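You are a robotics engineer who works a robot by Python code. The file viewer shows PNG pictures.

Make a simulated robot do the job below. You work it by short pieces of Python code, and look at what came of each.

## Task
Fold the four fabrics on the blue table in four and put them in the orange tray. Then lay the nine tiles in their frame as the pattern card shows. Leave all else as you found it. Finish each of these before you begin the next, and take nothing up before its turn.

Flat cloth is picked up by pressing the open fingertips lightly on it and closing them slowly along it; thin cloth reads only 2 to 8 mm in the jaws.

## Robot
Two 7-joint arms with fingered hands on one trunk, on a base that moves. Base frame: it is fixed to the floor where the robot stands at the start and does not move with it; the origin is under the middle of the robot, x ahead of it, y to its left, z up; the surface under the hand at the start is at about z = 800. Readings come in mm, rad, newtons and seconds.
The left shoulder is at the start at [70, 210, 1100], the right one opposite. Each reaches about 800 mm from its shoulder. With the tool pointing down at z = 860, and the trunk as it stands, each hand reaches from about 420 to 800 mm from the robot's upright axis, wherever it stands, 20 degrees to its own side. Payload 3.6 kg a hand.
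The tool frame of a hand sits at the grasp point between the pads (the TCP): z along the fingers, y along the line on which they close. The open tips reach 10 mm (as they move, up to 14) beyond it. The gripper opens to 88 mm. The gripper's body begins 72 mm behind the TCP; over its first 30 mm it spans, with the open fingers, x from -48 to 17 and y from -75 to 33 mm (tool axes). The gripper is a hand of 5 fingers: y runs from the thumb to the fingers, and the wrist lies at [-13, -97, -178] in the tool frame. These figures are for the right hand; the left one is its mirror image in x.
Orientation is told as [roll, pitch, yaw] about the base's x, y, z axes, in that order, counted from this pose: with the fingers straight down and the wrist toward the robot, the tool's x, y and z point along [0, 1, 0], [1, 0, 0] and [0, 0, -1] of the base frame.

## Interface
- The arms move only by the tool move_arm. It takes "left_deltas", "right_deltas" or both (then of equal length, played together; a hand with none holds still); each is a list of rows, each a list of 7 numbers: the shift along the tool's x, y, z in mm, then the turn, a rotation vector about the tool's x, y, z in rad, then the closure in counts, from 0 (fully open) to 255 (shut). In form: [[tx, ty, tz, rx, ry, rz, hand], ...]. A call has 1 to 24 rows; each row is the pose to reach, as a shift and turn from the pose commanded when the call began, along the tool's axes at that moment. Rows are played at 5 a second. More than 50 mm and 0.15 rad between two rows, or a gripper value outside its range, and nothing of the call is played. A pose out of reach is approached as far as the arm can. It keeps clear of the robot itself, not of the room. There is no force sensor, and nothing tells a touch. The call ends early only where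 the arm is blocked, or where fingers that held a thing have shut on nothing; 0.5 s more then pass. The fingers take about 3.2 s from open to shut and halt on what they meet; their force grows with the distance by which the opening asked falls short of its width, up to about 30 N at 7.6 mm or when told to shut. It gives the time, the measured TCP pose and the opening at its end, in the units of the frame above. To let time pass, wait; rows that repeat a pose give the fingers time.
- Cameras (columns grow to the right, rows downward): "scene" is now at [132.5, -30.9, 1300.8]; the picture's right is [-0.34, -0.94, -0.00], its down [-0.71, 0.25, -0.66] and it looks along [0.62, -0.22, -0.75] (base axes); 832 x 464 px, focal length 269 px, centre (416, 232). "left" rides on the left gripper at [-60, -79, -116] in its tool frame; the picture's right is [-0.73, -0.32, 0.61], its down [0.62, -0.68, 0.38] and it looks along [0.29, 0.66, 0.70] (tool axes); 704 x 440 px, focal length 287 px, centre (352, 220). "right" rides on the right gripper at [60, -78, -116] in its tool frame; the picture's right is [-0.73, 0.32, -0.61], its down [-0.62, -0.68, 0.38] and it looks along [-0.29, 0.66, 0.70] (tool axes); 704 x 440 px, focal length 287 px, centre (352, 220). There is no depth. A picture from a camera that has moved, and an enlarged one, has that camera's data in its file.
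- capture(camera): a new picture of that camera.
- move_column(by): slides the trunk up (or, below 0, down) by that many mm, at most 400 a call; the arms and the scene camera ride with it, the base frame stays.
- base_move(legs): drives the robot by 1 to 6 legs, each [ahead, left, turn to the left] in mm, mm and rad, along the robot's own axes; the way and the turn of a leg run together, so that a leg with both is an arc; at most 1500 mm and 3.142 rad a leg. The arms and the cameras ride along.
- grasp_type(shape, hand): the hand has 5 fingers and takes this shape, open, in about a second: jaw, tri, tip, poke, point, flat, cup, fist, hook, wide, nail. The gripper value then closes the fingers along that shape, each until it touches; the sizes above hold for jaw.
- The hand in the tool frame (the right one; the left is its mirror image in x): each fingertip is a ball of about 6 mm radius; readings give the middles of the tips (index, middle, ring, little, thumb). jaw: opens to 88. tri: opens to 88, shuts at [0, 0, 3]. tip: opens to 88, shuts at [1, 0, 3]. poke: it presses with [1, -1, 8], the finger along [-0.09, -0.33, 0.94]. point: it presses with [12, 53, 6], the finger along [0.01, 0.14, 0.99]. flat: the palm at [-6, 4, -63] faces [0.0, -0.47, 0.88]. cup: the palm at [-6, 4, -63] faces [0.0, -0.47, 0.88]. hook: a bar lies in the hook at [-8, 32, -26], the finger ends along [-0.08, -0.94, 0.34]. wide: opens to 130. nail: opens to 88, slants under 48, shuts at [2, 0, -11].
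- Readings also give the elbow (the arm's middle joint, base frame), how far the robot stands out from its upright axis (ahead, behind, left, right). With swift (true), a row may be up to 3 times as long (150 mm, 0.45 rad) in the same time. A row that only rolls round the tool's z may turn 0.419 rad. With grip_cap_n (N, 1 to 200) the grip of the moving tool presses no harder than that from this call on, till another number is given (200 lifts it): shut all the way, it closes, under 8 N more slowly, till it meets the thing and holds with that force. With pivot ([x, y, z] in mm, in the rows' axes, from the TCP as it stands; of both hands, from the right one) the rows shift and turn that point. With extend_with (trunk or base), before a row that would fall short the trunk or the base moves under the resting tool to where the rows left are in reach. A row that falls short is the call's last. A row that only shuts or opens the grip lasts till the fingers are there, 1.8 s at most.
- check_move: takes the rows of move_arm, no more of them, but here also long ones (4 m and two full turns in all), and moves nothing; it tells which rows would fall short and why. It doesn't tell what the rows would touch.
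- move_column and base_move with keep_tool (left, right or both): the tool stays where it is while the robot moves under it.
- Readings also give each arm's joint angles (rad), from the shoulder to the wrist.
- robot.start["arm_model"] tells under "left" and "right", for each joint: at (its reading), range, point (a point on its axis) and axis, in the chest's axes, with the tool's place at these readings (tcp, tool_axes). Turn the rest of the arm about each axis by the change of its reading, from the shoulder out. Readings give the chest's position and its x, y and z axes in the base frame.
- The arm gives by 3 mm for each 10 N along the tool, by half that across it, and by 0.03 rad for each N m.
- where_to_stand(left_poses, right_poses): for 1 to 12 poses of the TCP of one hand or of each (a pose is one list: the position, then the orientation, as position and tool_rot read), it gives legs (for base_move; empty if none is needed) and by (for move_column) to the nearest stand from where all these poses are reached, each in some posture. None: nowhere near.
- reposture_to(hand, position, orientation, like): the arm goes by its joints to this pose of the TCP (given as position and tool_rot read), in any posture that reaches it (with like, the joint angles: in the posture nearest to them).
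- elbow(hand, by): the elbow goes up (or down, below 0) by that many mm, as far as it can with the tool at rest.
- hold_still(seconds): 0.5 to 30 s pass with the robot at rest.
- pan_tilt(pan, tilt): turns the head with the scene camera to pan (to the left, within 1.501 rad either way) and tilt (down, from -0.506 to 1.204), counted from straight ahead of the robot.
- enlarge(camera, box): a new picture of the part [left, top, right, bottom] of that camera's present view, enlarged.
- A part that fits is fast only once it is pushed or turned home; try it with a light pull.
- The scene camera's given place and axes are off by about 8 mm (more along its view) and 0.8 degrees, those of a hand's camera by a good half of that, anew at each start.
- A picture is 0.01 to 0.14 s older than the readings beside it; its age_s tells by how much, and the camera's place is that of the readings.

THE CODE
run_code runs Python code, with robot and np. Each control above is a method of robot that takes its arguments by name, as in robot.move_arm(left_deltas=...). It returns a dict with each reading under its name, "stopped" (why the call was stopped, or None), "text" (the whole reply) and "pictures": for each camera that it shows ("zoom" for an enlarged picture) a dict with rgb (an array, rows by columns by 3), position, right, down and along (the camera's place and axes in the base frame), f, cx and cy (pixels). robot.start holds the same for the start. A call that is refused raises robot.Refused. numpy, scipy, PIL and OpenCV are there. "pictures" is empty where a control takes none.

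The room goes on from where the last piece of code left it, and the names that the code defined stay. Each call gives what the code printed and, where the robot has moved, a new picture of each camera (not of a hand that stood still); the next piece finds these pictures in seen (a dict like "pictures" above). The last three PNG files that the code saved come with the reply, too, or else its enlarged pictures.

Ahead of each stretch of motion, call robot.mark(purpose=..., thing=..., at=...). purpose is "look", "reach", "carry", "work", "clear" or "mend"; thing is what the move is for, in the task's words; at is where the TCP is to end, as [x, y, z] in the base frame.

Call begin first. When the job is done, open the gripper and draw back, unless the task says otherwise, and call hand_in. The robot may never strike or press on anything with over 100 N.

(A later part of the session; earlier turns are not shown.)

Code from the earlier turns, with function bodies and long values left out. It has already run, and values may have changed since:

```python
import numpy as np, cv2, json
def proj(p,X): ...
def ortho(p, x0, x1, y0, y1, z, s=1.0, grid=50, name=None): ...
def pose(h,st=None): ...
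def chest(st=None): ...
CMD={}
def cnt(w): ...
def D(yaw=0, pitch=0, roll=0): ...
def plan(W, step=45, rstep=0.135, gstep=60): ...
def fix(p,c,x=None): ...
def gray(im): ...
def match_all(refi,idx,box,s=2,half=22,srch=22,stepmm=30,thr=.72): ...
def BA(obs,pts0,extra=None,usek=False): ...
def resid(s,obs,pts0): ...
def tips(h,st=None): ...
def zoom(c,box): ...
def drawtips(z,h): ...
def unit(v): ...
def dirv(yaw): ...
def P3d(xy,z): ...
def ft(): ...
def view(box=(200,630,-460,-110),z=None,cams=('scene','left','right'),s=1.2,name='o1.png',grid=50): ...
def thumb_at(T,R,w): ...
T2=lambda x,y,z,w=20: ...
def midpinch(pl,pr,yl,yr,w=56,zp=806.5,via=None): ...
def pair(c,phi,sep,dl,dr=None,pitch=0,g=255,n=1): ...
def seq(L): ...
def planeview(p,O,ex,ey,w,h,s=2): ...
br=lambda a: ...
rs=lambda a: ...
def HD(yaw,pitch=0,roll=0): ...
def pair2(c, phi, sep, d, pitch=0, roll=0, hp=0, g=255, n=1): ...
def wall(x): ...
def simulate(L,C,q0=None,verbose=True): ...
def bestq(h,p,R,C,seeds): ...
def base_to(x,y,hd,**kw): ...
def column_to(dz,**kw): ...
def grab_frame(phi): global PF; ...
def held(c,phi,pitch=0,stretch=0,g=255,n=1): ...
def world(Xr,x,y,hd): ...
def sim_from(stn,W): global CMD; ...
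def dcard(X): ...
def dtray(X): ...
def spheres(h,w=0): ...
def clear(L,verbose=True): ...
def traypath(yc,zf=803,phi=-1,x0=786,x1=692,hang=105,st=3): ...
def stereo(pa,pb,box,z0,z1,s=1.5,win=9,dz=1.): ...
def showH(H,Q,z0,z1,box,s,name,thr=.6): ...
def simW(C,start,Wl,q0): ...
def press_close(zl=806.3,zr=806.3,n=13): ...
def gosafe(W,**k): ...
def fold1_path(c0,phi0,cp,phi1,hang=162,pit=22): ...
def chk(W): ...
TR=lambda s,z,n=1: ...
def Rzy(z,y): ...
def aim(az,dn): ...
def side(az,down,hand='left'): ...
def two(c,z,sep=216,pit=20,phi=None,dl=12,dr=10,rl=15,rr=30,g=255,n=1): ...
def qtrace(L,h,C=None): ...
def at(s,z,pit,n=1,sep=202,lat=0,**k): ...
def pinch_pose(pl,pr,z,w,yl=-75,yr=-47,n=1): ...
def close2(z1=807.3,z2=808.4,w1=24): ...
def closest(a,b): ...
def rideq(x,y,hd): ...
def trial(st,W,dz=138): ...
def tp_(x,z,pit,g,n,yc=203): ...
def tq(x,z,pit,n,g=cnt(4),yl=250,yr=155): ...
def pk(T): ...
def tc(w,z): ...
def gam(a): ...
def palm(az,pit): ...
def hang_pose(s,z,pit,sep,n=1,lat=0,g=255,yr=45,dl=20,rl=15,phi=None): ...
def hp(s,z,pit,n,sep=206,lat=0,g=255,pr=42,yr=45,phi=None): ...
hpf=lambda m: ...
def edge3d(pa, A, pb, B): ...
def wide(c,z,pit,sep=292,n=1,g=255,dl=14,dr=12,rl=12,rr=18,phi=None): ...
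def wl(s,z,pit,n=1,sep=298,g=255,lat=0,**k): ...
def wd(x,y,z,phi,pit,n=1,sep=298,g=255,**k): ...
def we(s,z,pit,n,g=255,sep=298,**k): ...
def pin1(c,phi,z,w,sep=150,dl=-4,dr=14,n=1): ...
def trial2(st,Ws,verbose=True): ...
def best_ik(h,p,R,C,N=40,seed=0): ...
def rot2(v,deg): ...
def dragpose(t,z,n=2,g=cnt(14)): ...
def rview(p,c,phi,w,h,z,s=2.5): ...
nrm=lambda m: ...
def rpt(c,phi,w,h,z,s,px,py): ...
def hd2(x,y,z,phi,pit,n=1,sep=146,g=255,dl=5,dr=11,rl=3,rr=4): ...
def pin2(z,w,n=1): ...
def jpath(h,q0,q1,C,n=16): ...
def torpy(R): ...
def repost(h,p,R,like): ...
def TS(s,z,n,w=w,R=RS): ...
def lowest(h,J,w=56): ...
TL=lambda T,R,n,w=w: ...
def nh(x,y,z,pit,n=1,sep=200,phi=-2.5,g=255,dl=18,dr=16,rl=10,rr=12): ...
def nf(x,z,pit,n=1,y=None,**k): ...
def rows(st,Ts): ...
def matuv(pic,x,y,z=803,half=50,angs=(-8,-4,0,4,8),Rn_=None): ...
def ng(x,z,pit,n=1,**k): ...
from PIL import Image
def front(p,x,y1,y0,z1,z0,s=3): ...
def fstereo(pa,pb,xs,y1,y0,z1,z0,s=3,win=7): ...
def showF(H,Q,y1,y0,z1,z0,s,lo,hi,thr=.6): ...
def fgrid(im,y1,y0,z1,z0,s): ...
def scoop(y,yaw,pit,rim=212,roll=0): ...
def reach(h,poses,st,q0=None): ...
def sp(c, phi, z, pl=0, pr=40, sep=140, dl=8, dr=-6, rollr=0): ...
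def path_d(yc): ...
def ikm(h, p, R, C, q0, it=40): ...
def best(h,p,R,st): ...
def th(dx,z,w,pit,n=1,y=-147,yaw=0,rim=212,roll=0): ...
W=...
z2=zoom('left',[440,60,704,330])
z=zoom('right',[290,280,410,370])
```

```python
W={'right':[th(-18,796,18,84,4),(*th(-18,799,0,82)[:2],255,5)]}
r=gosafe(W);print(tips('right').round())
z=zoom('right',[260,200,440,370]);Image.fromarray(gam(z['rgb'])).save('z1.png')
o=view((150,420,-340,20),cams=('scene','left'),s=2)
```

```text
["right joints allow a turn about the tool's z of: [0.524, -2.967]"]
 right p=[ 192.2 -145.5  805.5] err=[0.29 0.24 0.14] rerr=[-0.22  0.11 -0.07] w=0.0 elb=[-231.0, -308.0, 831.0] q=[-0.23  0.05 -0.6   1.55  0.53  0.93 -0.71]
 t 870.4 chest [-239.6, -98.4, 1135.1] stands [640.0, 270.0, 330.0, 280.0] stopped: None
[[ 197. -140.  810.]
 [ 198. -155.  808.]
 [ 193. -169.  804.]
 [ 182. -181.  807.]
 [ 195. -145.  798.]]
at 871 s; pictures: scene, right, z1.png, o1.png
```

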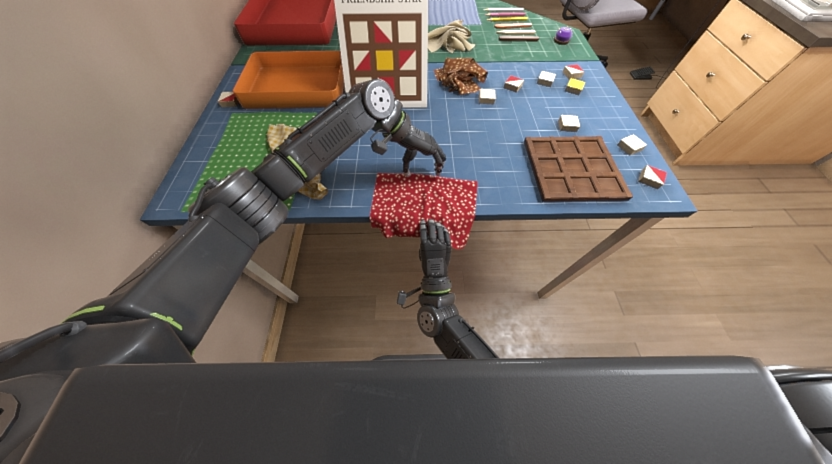

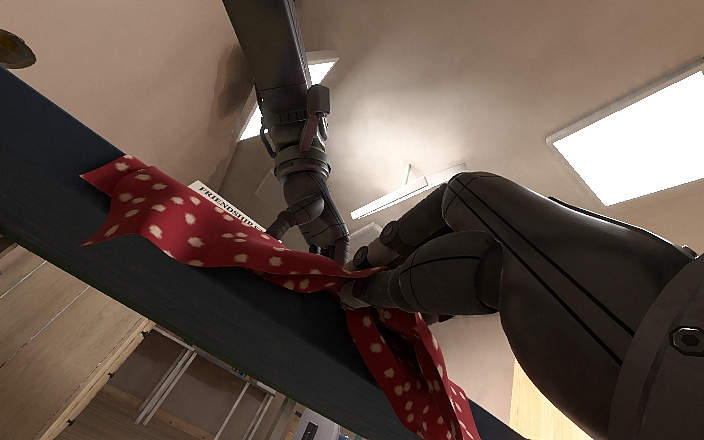

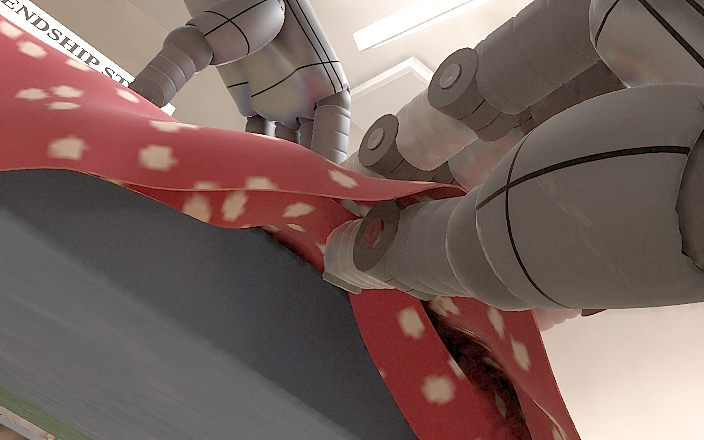

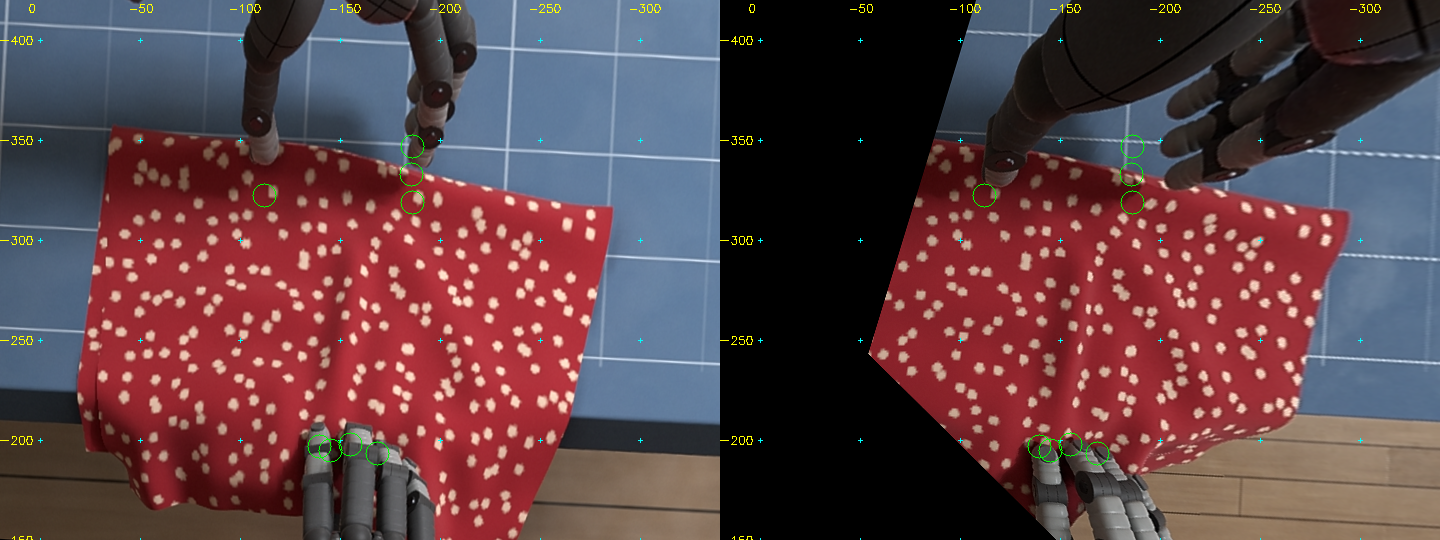

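```python
import linecache
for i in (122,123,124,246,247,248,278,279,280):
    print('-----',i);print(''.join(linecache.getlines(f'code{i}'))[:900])
pS=zoom('scene',[360,160,490,240]);pLz=fix(robot.capture(camera='left')['pictures']['left'],'left')
box=(280,370,-260,-80);H,Q=stereo(pS,pLz,box,798,825,s=4,win=6);showH(H,Q,798,822,box,4,'o2.png')
Image.fromarray(ortho(pS,*box,804,4,grid=20)).save('o1.png')
```

```text
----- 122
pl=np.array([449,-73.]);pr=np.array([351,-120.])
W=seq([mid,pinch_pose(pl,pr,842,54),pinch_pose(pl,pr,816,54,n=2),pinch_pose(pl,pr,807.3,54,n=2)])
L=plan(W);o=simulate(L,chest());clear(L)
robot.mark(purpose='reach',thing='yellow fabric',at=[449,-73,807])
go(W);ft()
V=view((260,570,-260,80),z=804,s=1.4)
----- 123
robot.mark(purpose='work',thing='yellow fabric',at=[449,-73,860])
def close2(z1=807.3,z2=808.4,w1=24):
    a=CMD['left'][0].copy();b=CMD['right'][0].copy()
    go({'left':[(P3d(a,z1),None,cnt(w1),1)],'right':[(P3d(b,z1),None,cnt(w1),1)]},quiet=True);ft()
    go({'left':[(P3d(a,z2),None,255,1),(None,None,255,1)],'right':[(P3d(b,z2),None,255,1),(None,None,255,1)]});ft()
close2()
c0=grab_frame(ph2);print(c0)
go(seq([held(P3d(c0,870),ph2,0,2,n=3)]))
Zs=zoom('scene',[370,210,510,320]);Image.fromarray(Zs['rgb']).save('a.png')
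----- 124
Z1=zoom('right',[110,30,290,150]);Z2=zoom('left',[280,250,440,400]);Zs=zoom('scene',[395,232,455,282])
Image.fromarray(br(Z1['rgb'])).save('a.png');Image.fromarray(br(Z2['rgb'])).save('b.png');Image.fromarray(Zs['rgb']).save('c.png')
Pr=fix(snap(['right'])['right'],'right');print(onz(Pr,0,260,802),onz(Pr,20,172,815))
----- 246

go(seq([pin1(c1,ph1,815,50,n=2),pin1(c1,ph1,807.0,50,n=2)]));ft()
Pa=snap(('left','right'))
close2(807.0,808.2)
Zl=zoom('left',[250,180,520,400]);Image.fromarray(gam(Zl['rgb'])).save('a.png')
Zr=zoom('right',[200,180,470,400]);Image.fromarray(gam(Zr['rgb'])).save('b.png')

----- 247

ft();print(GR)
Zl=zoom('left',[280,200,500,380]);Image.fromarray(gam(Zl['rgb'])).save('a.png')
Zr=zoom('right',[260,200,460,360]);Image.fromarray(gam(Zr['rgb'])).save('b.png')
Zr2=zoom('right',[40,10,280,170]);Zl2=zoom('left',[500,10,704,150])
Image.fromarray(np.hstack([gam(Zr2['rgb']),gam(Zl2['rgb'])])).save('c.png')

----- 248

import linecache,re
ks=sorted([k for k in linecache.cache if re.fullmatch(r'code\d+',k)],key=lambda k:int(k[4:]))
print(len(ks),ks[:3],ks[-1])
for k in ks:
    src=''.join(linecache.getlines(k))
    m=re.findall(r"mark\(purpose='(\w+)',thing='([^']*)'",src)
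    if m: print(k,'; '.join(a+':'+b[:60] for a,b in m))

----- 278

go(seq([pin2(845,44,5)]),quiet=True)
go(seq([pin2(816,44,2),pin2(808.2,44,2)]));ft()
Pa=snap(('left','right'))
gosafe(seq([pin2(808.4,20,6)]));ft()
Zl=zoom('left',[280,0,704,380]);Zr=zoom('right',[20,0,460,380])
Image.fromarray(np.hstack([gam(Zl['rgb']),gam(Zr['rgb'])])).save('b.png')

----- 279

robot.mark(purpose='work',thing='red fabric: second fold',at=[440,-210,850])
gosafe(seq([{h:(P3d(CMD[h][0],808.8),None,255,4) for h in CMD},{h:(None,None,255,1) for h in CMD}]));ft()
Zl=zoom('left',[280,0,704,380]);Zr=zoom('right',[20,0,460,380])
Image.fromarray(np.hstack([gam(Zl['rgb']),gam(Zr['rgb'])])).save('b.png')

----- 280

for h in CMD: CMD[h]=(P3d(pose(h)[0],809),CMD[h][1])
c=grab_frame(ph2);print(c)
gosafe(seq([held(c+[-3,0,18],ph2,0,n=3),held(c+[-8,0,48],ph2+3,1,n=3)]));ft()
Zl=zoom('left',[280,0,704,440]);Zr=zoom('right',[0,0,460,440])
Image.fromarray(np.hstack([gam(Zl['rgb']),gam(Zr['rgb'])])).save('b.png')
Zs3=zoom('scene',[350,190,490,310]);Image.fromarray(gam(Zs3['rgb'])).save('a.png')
at 871 s; pictures: o2.png, o1.png
```

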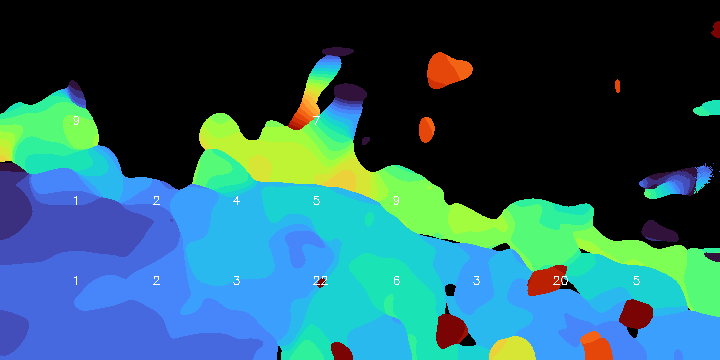

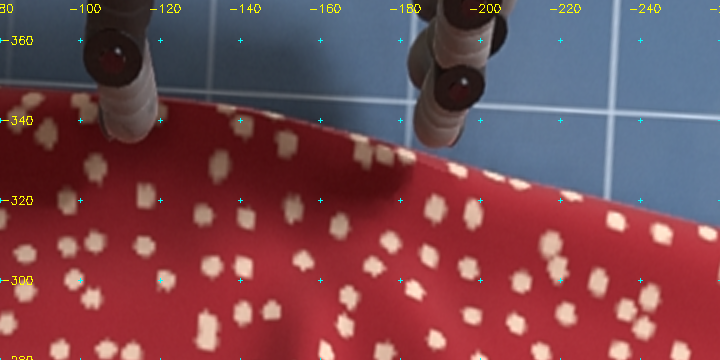

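```python
robot.mark(purpose='reach',thing='red fabric, middle of its fold',at=[322,-162,808])
RL=D(-97,0.3,-4)
W={'left':[((322,-162,820),RL,cnt(50),3),((322,-162,808),RL,cnt(50),2)]}
print(chk(W));clear({'left':plan(W)['left'],'right':[(*CMD['right'],255)]*len(plan(W)['left'])})
r=gosafe(W);ft()
r=gosafe({'left':[((322,-162,808.2),RL,cnt(22),6)]});ft()
z=zoom('left',[260,160,520,400]);Image.fromarray(gam(z['rgb'])).save('z1.png')
z2=zoom('scene',[385,155,465,205]);Image.fromarray(z2['rgb']).save('z2.png')
```

```text
every row is in reach
{'left': {'card': 248, 'tray': 279, 'wall': 491}, 'right': {'card': 410, 'tray': 480, 'wall': 564}, 'hands': 106}
["left joints allow a turn about the tool's z of: [0.175, -2.793]"]
 left p=[ 321.4 -162.6  810.7] err=[-0.6 -0.6  2.7] rerr=[-0.09  0.1   0.12] w=49.8 elb=[123.0, 106.0, 1016.0] q=[ 1.14  0.13 -1.19  0.88  1.64 -1.23 -1.07]
 t 872.8 chest [-240.6, -98.4, 1135.1] stands [650.0, 270.0, 300.0, 280.0] stopped: None
left [[-4.9, 31.3, 3.0], [8.9, 31.5, 2.9], [22.8, 31.2, 0.1], [35.8, 33.2, -9.5], [0.1, -32.3, 2.1]] z [808.3 807.4 809.3 818.  808.4]
right [[5.7, 4.6, 3.8], [-9.7, 4.1, 5.1], [-23.0, -1.0, 0.4], [-35.2, -0.3, -10.0], [0.3, -4.8, 4.0]] z [809.7 809.1 804.7 806.8 800.4]
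["left joints allow a turn about the tool's z of: [0.175, -2.793]"]
 left p=[ 321.6 -163.2  809.4] err=[-0.4 -1.2  1.2] rerr=[-0.21  0.1   0.13] w=14.8 elb=[123.0, 106.0, 1015.0] q=[ 1.13  0.13 -1.19  0.87  1.64 -1.23 -1.07]
 t 875.6 chest [-240.1, -98.8, 1135.0] stands [650.0, 270.0, 300.0, 280.0] stopped: None
left [[-5.7, 11.8, 2.2], [9.0, 12.2, 1.6], [23.3, 11.0, -0.4], [36.3, 12.5, -9.8], [-1.7, -3.1, -1.3]] z [807.7 807.3 808.3 816.8 810.8]
right [[5.7, 4.6, 3.8], [-9.7, 4.1, 5.1], [-23.0, -1.0, 0.4], [-35.2, -0.3, -10.0], [0.3, -4.8, 4.0]] z [809.4 808.8 804.4 806.5 800.1]
at 876 s; pictures: scene, left, z1.png, z2.png
```

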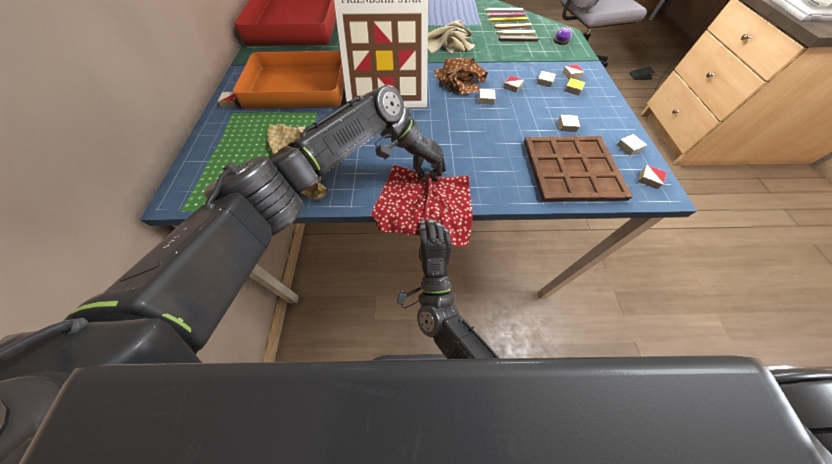

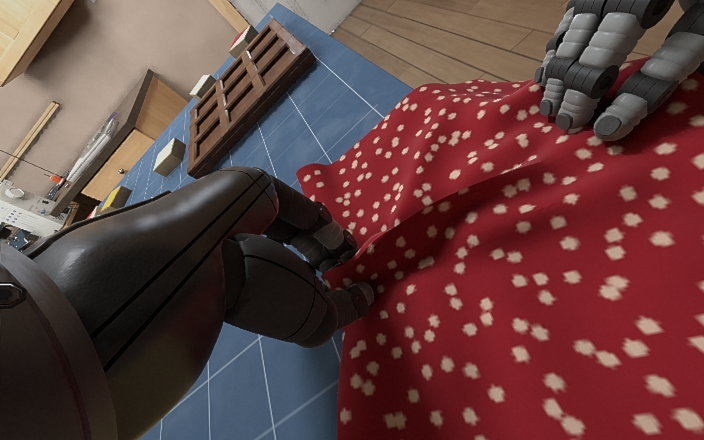

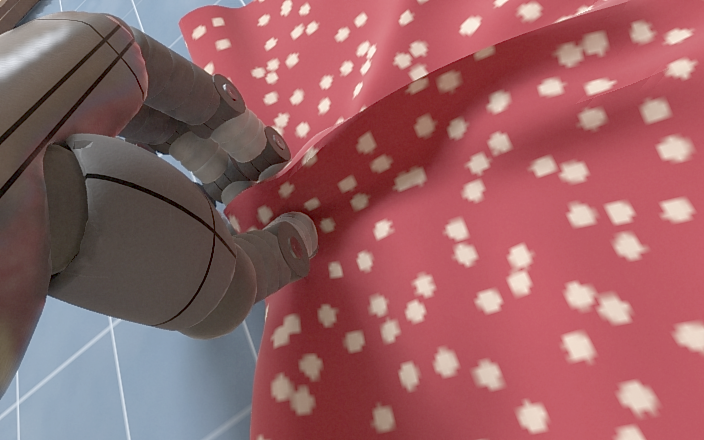

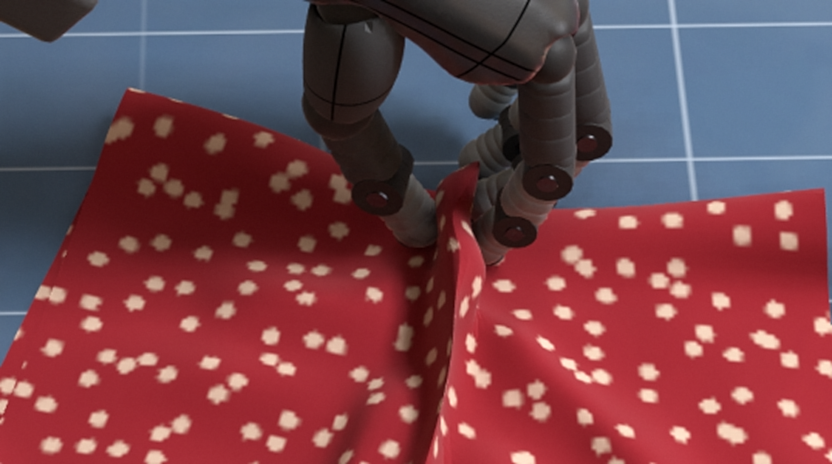

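```python
robot.mark(purpose='work',thing='red fabric: second fold',at=[322,-162,870])
r=gosafe({'left':[((322,-162,809),RL,255,3),(None,None,255,1)]},quiet=True);ft()
W={'left':[((321,-162,830),RL,255,3),((319,-162,868),RL,255,3)],'right':[((192,-146,826),D(-2,74),255,3),((193,-146,864),D(-3,62),255,3)]}
print(chk(W))
r=gosafe(W);ft()
z=zoom('right',[60,60,500,440]);Image.fromarray(gam(z['rgb'])).save('z1.png')
z2=zoom('scene',[350,120,500,240]);Image.fromarray(z2['rgb']).save('z2.png')
```

```text
["left joints allow a turn about the tool's z of: [0.175, -2.793]"]
left [[-4.0, 11.3, 3.4], [8.7, 9.9, 2.3], [22.8, 6.3, -0.4], [35.9, 7.8, -10.2], [0.1, 0.8, 0.6]] z [806.9 807.1 808.8 817.6 809.3]
right [[5.7, 4.6, 3.8], [-9.7, 4.1, 5.1], [-23.0, -1.0, 0.4], [-35.2, -0.3, -10.0], [0.3, -4.8, 4.0]] z [809.5 808.9 804.5 806.6 800.2]
every row is in reach
["left joints allow a turn about the tool's z of: [0.349, -2.793]", "right joints allow a turn about the tool's z of: [0.873, -1.396]"]
 left p=[ 318.3 -162.6  867.2] err=[-0.7 -0.6 -0.8] rerr=[ 0.01 -0.01  0.  ] w=5.9 elb=[135.0, 127.0, 1051.0] q=[ 1.26  0.21 -1.3   1.02  1.77 -1.22 -0.94]
 right p=[ 193.  -145.8  864.5] err=[0.  0.2 0.5] rerr=[-0.4   0.18 -0.04] w=0.0 elb=[-218.0, -354.0, 833.0] q=[-0.17  0.21 -0.81  2.04  1.54  0.82 -1.69]
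 t 880.1 chest [-239.4, -98.7, 1136.0] stands [650.0, 270.0, 320.0, 320.0] stopped: None
left [[-4.0, 11.3, 3.4], [9.8, 10.4, 1.6], [22.9, 5.8, 0.1], [36.1, 7.1, -9.3], [0.1, 0.8, 0.6]] z [864.1 865.  865.5 874.  866.6]
right [[7.0, 6.0, 4.3], [-9.4, 2.0, 4.6], [-23.0, -1.0, 0.4], [-35.2, -0.3, -10.0], [1.9, -3.6, 3.0]] z [867.8 864.1 863.4 868.8 859.9]
at 880 s; pictures: scene, right, left, z1.png, z2.png
```

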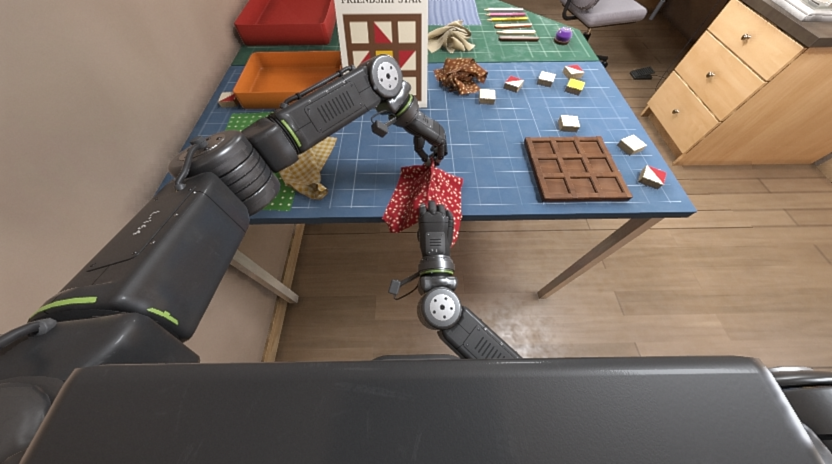

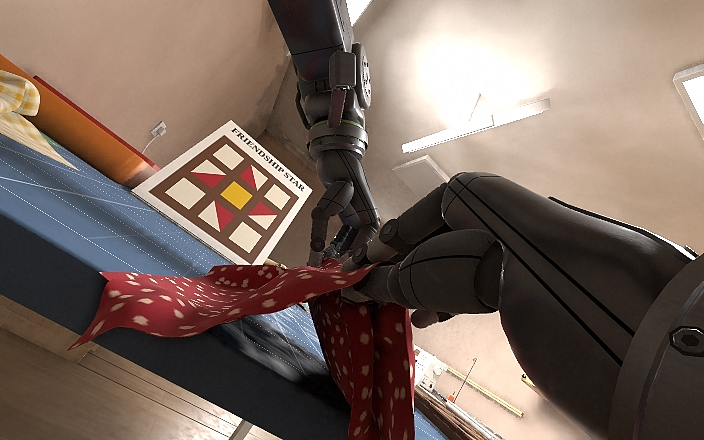

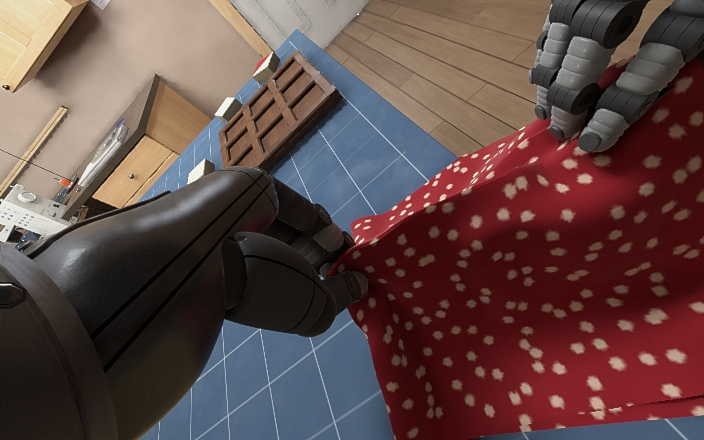

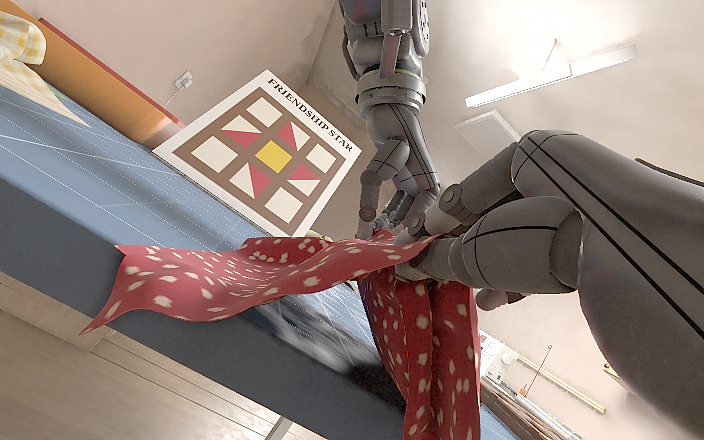

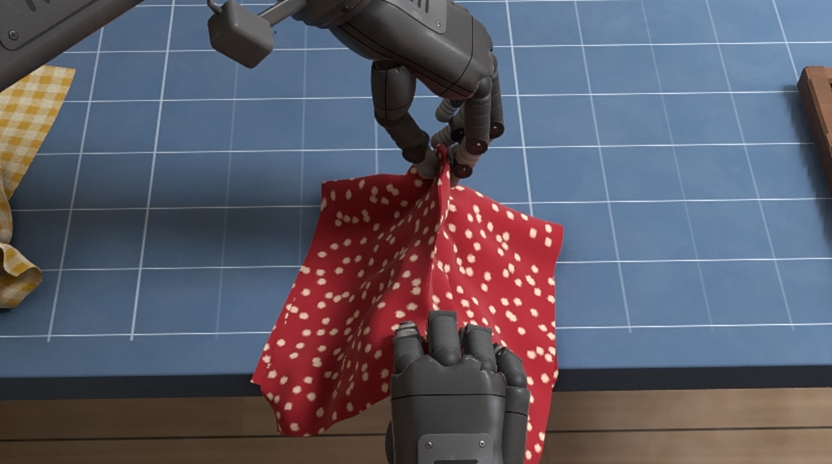

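```python
def sp(c,phi,z,pl=0,pr=40,sep=127,dl=0,dr=0,rollr=0,n=1,g=255,dzr=-3):
    u=dirv(phi+90)*sep/2;c=P3d(c,z)
    return {'left':(c+u,D(phi+dl,pl,-4),g,n),'right':(c-u+[0,0,dzr],D(phi+90+dr,pr,rollr),g,n)}
def turnpath(z0,yc=-170):
    return [sp((225,-160),-75,z0-10,pr=50,dl=0,dr=-2),sp((185,-165),-45,950,pr=42,dl=-2,dr=-4),sp((150,yc),-15,935,pr=38,dl=-6,dr=-8),sp((135,yc),-3,900,pr=36,dl=-8,dr=-10),sp((150,yc),-3,850,pr=34,dl=-8,dr=-10),sp((300,yc),-3,828,pr=30,dl=-8,dr=-10)]
for up in (90,120,150,180):
    old=dict(CMD)
    for h in CMD: CMD[h]=(CMD[h][0]+[0,0,up],CMD[h][1])
    L=plan(seq(turnpath(866+up)));C=(chest()[0]+[0,0,up],chest()[1]);print(up);simulate(L,C);clear(L);CMD.update(old)
```

```text
90
left err 0.0 margin 0.03 wall 181 q [ 1.42  0.33 -2.1   1.56  0.61 -0.84  1.71] elbow end [ 137.  168. 1166.]
right err 0.0 margin 0.04 wall 612 q [ 0.89  0.62 -1.36  1.03  2.59 -0.87 -1.82] elbow end [  20. -477. 1065.]
{'left': {'card': 279, 'tray': 321, 'wall': 471}, 'right': {'card': 278, 'tray': 423, 'wall': 581}, 'hands': 97}
120
left err 0.0 margin 0.03 wall 183 q [ 1.31  0.32 -2.05  1.48  0.54 -0.82  1.67] elbow end [ 130.  166. 1166.]
right err 0.0 margin 0.20 wall 612 q [ 0.79  0.52 -1.17  0.88  2.44 -0.96 -1.84] elbow end [  16. -452. 1068.]
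{'left': {'card': 279, 'tray': 321, 'wall': 471}, 'right': {'card': 278, 'tray': 423, 'wall': 581}, 'hands': 97}
150
left err 0.0 margin 0.03 wall 186 q [ 1.17  0.32 -1.93  1.38  0.47 -0.82  1.58] elbow end [ 115.  165. 1158.]
right err 0.0 margin 0.22 wall 612 q [ 0.74  0.4  -1.01  0.68  2.31 -1.07 -1.92] elbow end [  19. -419. 1080.]
{'left': {'card': 279, 'tray': 321, 'wall': 471}, 'right': {'card': 278, 'tray': 423, 'wall': 581}, 'hands': 97}
180
left err 0.0 margin 0.03 wall 190 q [ 0.89  0.32 -1.57  1.27  0.34 -0.84  1.31] elbow end [  76.  165. 1126.]
right err 1.6 margin 0.16 wall 612 q [ 0.81  0.19 -0.85  0.19  2.2  -1.24 -2.14] elbow end [  49. -359. 1119.]
{'left': {'card': 279, 'tray': 321, 'wall': 471}, 'right': {'card': 278, 'tray': 423, 'wall': 581}, 'hands': 97}
at 880 s; pictures: none, as the robot has not moved
```

```python
column_to(150)
print(pose('left')[0],pose('right')[0])
P=turnpath(pose('left')[0][2])
W=seq(P);print(chk(W))
z2=zoom('scene',[350,120,500,260]);Image.fromarray(z2['rgb']).save('z2.png')
```

```text
chest [-239.0, -98.7, 1249.7] None
[ 319.  -162.6  980.2] [ 193.4 -145.5  977.7]
every row is in reach
at 883 s; pictures: scene, right, left, z2.png
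```

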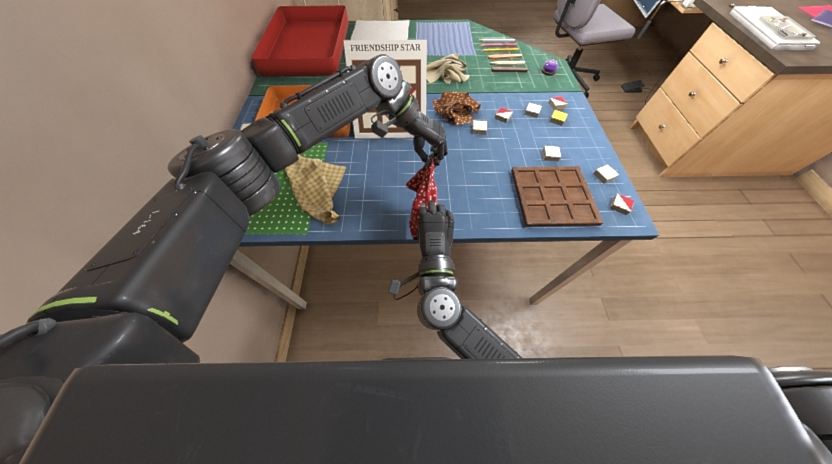

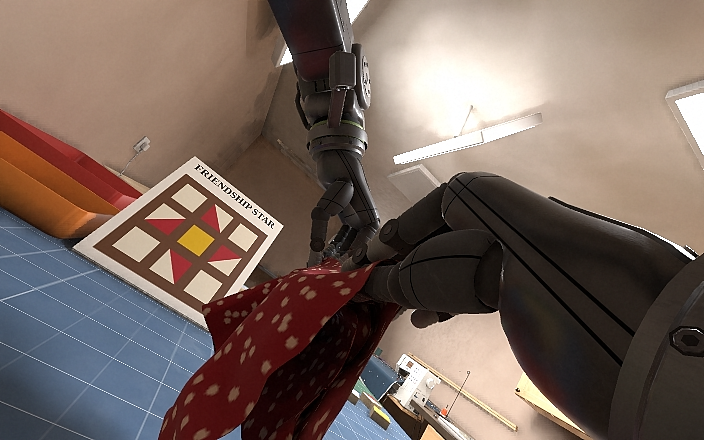

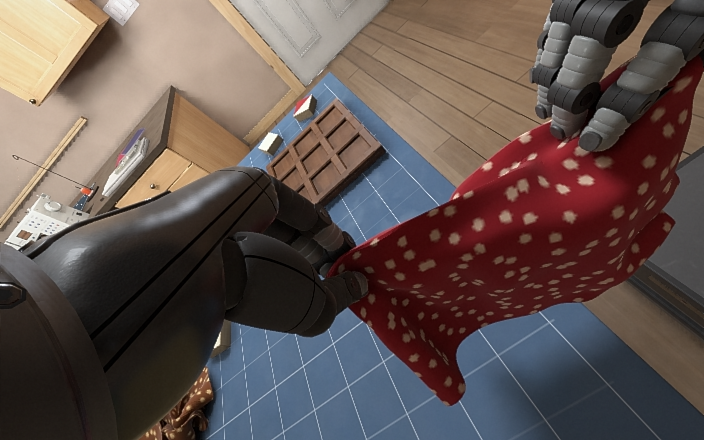

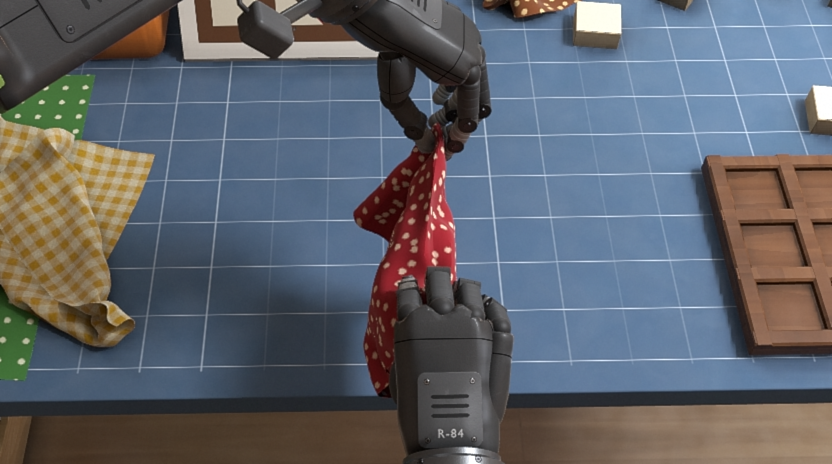

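```python
robot.mark(purpose='work',thing='red fabric: second fold',at=[135,-106,900])
r=gosafe(seq(P[:4]),step=35);ft()
z2=zoom('scene',[380,180,530,300]);Image.fromarray(z2['rgb']).save('z2.png')
```

```text
["left joints allow a turn about the tool's z of: [4.887, 0.0]", "right joints allow a turn about the tool's z of: [1.396, -2.793]"]
 left p=[ 137.3 -107.   900.9] err=[-1.02 -0.41  0.9 ] rerr=[0.  0.1 0. ] w=5.9 elb=[120.0, 205.0, 1167.0] q=[ 1.32  0.46 -1.99  2.22  0.4  -1.41  1.91]
 right p=[ 130.6 -233.6  897.5] err=[-1.08 -0.19  0.5 ] rerr=[ 0.08  0.28 -0.14] w=0.0 elb=[-127.0, -567.0, 1086.0] q=[ 0.3   1.03 -0.89  1.87  2.35 -0.64 -1.66]
 t 885.9 chest [-239.7, -99.2, 1249.3] stands [430.0, 270.0, 390.0, 540.0] stopped: None
left [[-4.0, 11.3, 3.4], [9.8, 10.4, 1.6], [22.9, 5.8, 0.1], [36.1, 7.1, -9.3], [0.1, 0.8, 0.6]] z [897.8 898.6 899.2 907.7 900.3]
right [[7.0, 6.0, 4.3], [-9.4, 2.0, 4.6], [-23.0, -1.0, 0.4], [-35.2, -0.3, -10.0], [0.5, -1.9, 3.0]] z [897.6 894.9 896.5 905.3 894. ]
at 886 s; pictures: scene, right, left, z2.png
```

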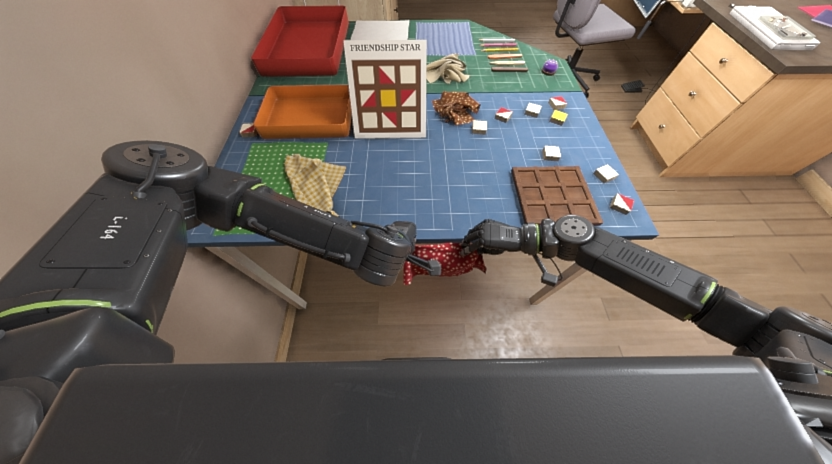

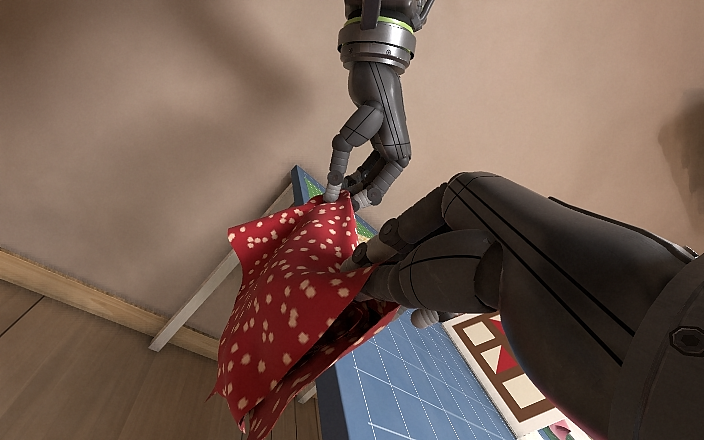

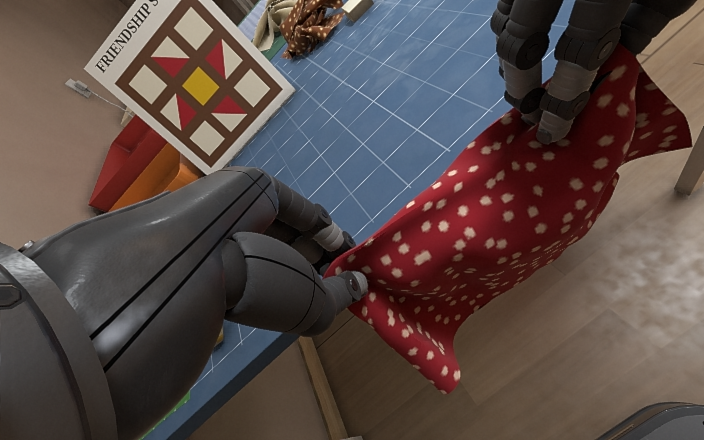

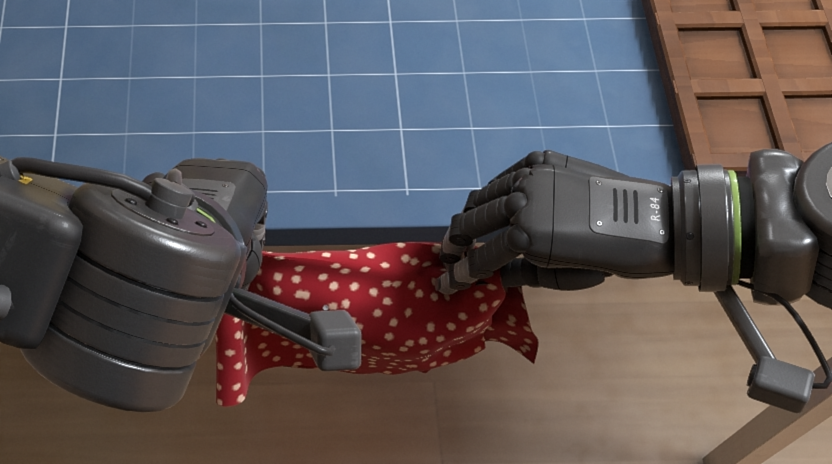

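```python
P2=[sp((150,-170),-3,860,pl=0,pr=34,dl=-8,dr=-10,sep=128),sp((195,-170),-1,838,pl=-5,pr=32,dl=-8,dr=-10,sep=128,dzr=0,n=3),sp((245,-171),1,830,pl=-14,pr=30,dl=-8,dr=-10,sep=129,dzr=2,n=4),sp((280,-172),3,824,pl=-22,pr=30,dl=-8,dr=-12,sep=129,dzr=2,n=4)]
W=seq(P2);L=plan(W);simulate(L,chest());clear(L);print(chk(W),lowest('right',L['right'],0),lowest('left',L['left'],0))
```

```text
left err 0.0 margin 0.11 wall 230 q [ 1.31  0.27 -1.93  1.31  1.15 -0.95  1.27] elbow end [ 132.  148. 1160.]
right err 0.0 margin 0.35 wall 836 q [ 0.72  0.52 -0.99  0.93  2.24 -1.07 -1.78] elbow end [   5. -453. 1051.]
{'left': {'card': 293, 'tray': 332, 'wall': 506}, 'right': {'card': 291, 'tray': 432, 'wall': 712}, 'hands': 92}
every row is in reach 811.9019237886466 810.4900118428505
at 886 s; pictures: scene
```

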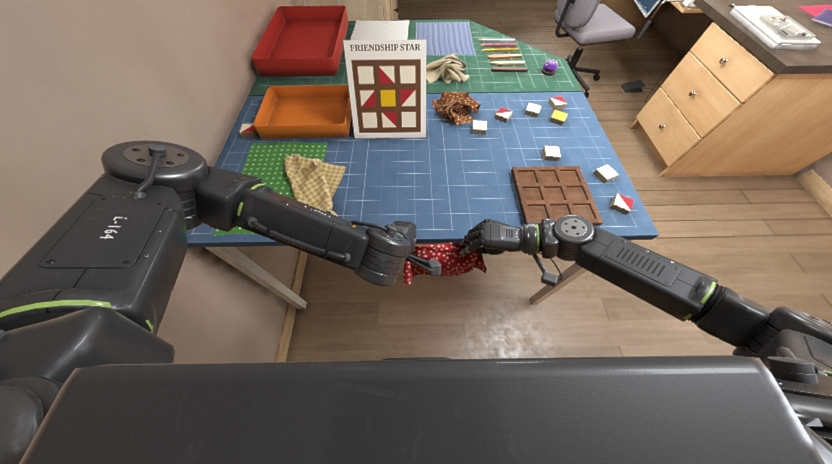

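```python
robot.mark(purpose='work',thing='red fabric: second fold',at=[277,-108,824])
r=gosafe(W,step=30);ft()
z2=zoom('scene',[380,180,520,280]);Image.fromarray(z2['rgb']).save('z2.png')
```

```text
["left joints allow a turn about the tool's z of: [1.571, -1.047]", "right joints allow a turn about the tool's z of: [0.873, -0.524]"]
 left p=[ 276.9 -108.5  825. ] err=[ 0.28 -0.91  1.  ] rerr=[-0.3   0.15 -0.15] w=5.9 elb=[133.0, 148.0, 1166.0] q=[ 1.32  0.27 -1.95  1.34  1.15 -0.94  1.3 ]
 right p=[ 283.1 -236.8  825.9] err=[-0.28 -0.39 -0.1 ] rerr=[-0.19  0.21 -0.16] w=0.0 elb=[1.0, -454.0, 1048.0] q=[ 0.7   0.52 -0.95  0.95  2.2  -1.07 -1.76]
 t 889.5 chest [-238.0, -99.5, 1249.5] stands [580.0, 270.0, 340.0, 420.0] stopped: None
left [[-4.0, 11.3, 3.4], [9.8, 10.4, 1.6], [22.9, 5.8, 0.1], [36.1, 7.1, -9.3], [0.1, 0.8, 0.6]] z [817.9 819.1 821.4 828.8 824.1]
right [[6.5, 6.8, 4.9], [-9.4, 2.0, 4.6], [-23.0, -1.8, 1.7], [-35.2, -0.3, -10.0], [0.5, -1.9, 3.0]] z [825.1 822.9 823.5 834.3 822.4]
at 889 s; pictures: scene, right, left, z2.png
```

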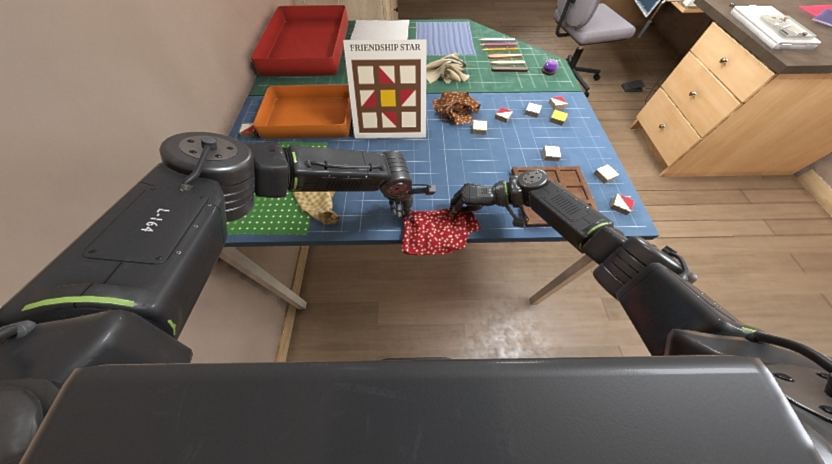

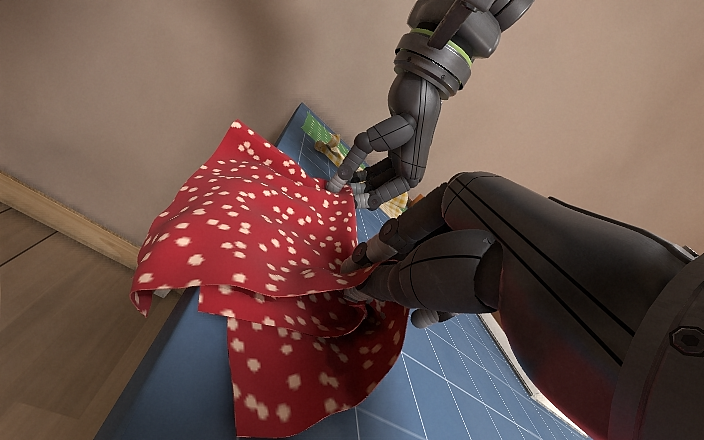

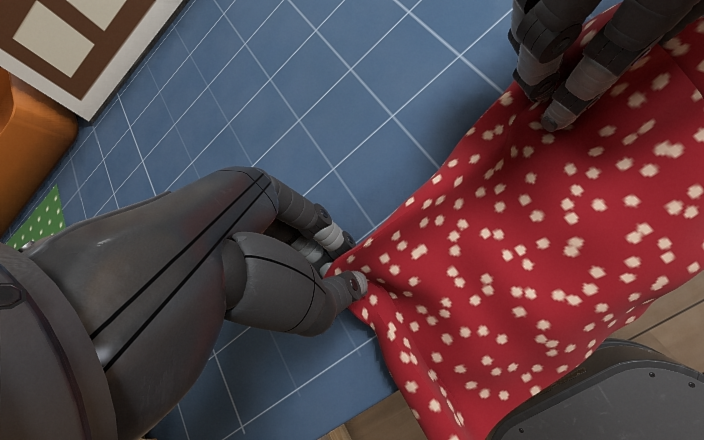

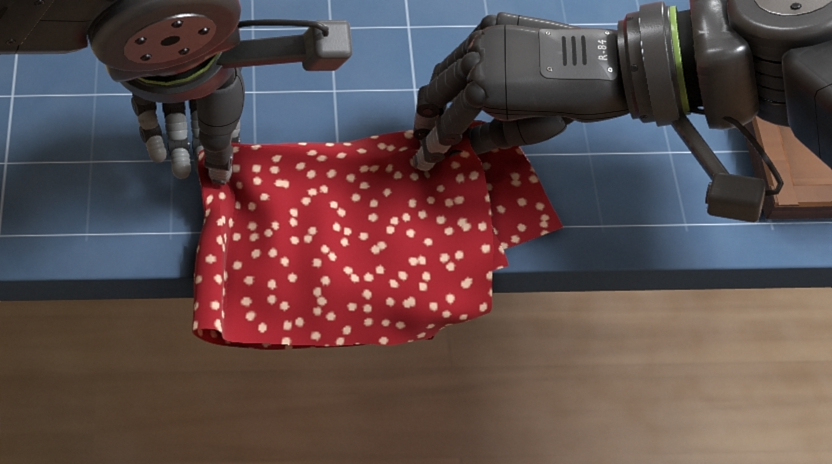

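```python
def sq(c,phi,zl,zr,pl,Rr,sep=128,dl=-8,n=1,g=255):
    u=dirv(phi+90)*sep/2;c=np.array([c[0],c[1],0.])
    return {'left':(c+u+[0,0,zl],D(phi+dl,pl,-4),g,n),'right':(c-u+[0,0,zr],Rr,g,n)}
for Rf in (D(0,-10,58),D(0,-20,55),D(10,-10,55)):
    P3=[sq((245,-171),1,872,874,-12,D(55,25,20)),sq((160,-170),-3,880,882,0,D(25,15,45)),sq((160,-170),-3,850,856,0,D(10,5,55)),sq((215,-171),0,834,842,-10,Rf,n=3),sq((276,-172),2,824,836,-22,Rf,sep=129,n=5)]
    W=seq(P3);L=plan(W);simulate(L,chest());clear(L);print(chk(W),lowest('right',L['right'],0),lowest('left',L['left'],0))
```

```text
left err 0.0 margin 0.13 wall 233 q [ 1.36  0.26 -2.01  1.34  1.19 -0.9   1.3 ] elbow end [ 138.  144. 1172.]
right err 0.0 margin 0.37 wall 823 q [ 0.82  0.79 -1.48  1.38  2.49 -0.25 -0.16] elbow end [ -17. -518. 1091.]
{'left': {'card': 295, 'tray': 334, 'wall': 505}, 'right': {'card': 301, 'tray': 439, 'wall': 712}, 'hands': 95}
every row is in reach 803.110880692077 810.4900118428505
left err 0.0 margin 0.13 wall 233 q [ 1.36  0.26 -2.01  1.34  1.19 -0.9   1.29] elbow end [ 138.  145. 1172.]
right err 0.0 margin 0.34 wall 818 q [ 1.09  0.76 -1.81  1.35  2.52 -0.27  0.08] elbow end [  20. -513. 1131.]
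{'left': {'card': 295, 'tray': 334, 'wall': 505}, 'right': {'card': 301, 'tray': 439, 'wall': 712}, 'hands': 95}
every row is in reach 802.8343364971395 810.4900118428505
left err 0.0 margin 0.13 wall 233 q [ 1.36  0.26 -2.01  1.34  1.19 -0.9   1.3 ] elbow end [ 138.  144. 1172.]
right err 0.0 margin 0.43 wall 829 q [ 0.87  0.74 -1.46  1.26  2.41 -0.47 -0.2 ] elbow end [  -1. -507. 1093.]
{'left': {'card': 295, 'tray': 334, 'wall': 505}, 'right': {'card': 301, 'tray': 439, 'wall': 712}, 'hands': 95}
every row is in reach 804.5652739206171 810.4900118428505
at 889 s; pictures: scene
```

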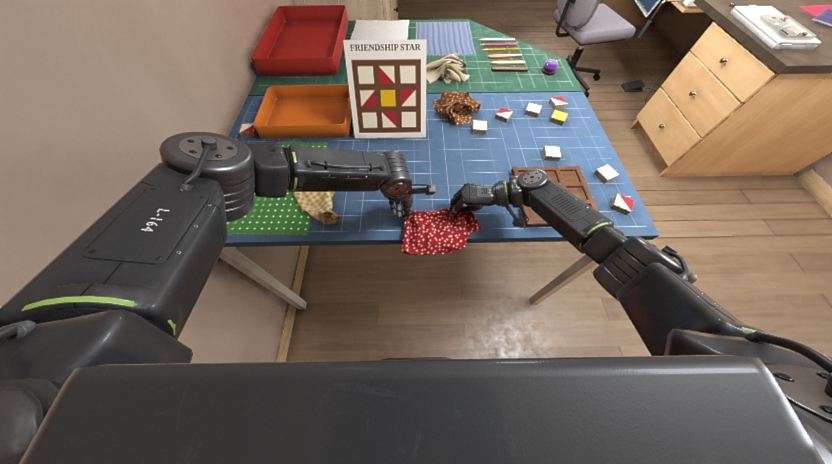

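```python
Rf=D(5,-15,48)
P3=[sq((245,-171),1,872,874,-12,D(55,25,20)),sq((160,-170),-3,880,882,0,D(25,15,42)),sq((160,-170),-3,850,856,0,D(10,5,50)),sq((215,-171),0,834,842,-10,Rf,n=3),sq((270,-172),2,826,835,-22,Rf,sep=129,n=5)]
W=seq(P3);L=plan(W);print(chk(W),lowest('right',L['right'],0))
robot.mark(purpose='mend',thing='red fabric: second fold',at=[272,-236,835])
r=gosafe(W,step=30);ft()
z2=zoom('scene',[380,180,520,280]);Image.fromarray(z2['rgb']).save('z2.png')
```

```text
every row is in reach 807.0687710021487
["left joints allow a turn about the tool's z of: [1.571, -1.222]", "right joints allow a turn about the tool's z of: [0.524, -1.222]"]
 left p=[ 267.  -106.3  826.6] err=[-0.75  1.24  0.6 ] rerr=[-0.14  0.13 -0.35] w=5.9 elb=[135.0, 151.0, 1174.0] q=[ 1.36  0.28 -2.    1.4   1.16 -0.92  1.34]
 right p=[ 271.9 -236.   835.1] err=[-0.35  0.46  0.1 ] rerr=[-0.    0.13  0.02] w=0.0 elb=[26.0, -514.0, 1146.0] q=[ 1.17  0.75 -1.91  1.41  2.4  -0.24  0.07]
 t 894.9 chest [-238.0, -99.6, 1249.1] stands [580.0, 270.0, 340.0, 470.0] stopped: None
left [[-4.0, 11.3, 3.4], [9.8, 10.4, 1.6], [22.9, 5.8, 0.1], [36.1, 7.1, -9.3], [0.1, 0.8, 0.6]] z [819.5 820.7 823.  830.4 825.7]
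right [[6.5, 6.8, 4.9], [-9.4, 2.0, 4.6], [-23.0, -1.8, 1.7], [-35.2, -0.3, -10.0], [0.7, -0.3, 2.7]] z [834.9 824.9 817.9 816.3 833.9]
at 895 s; pictures: scene, right, left, z2.png
```

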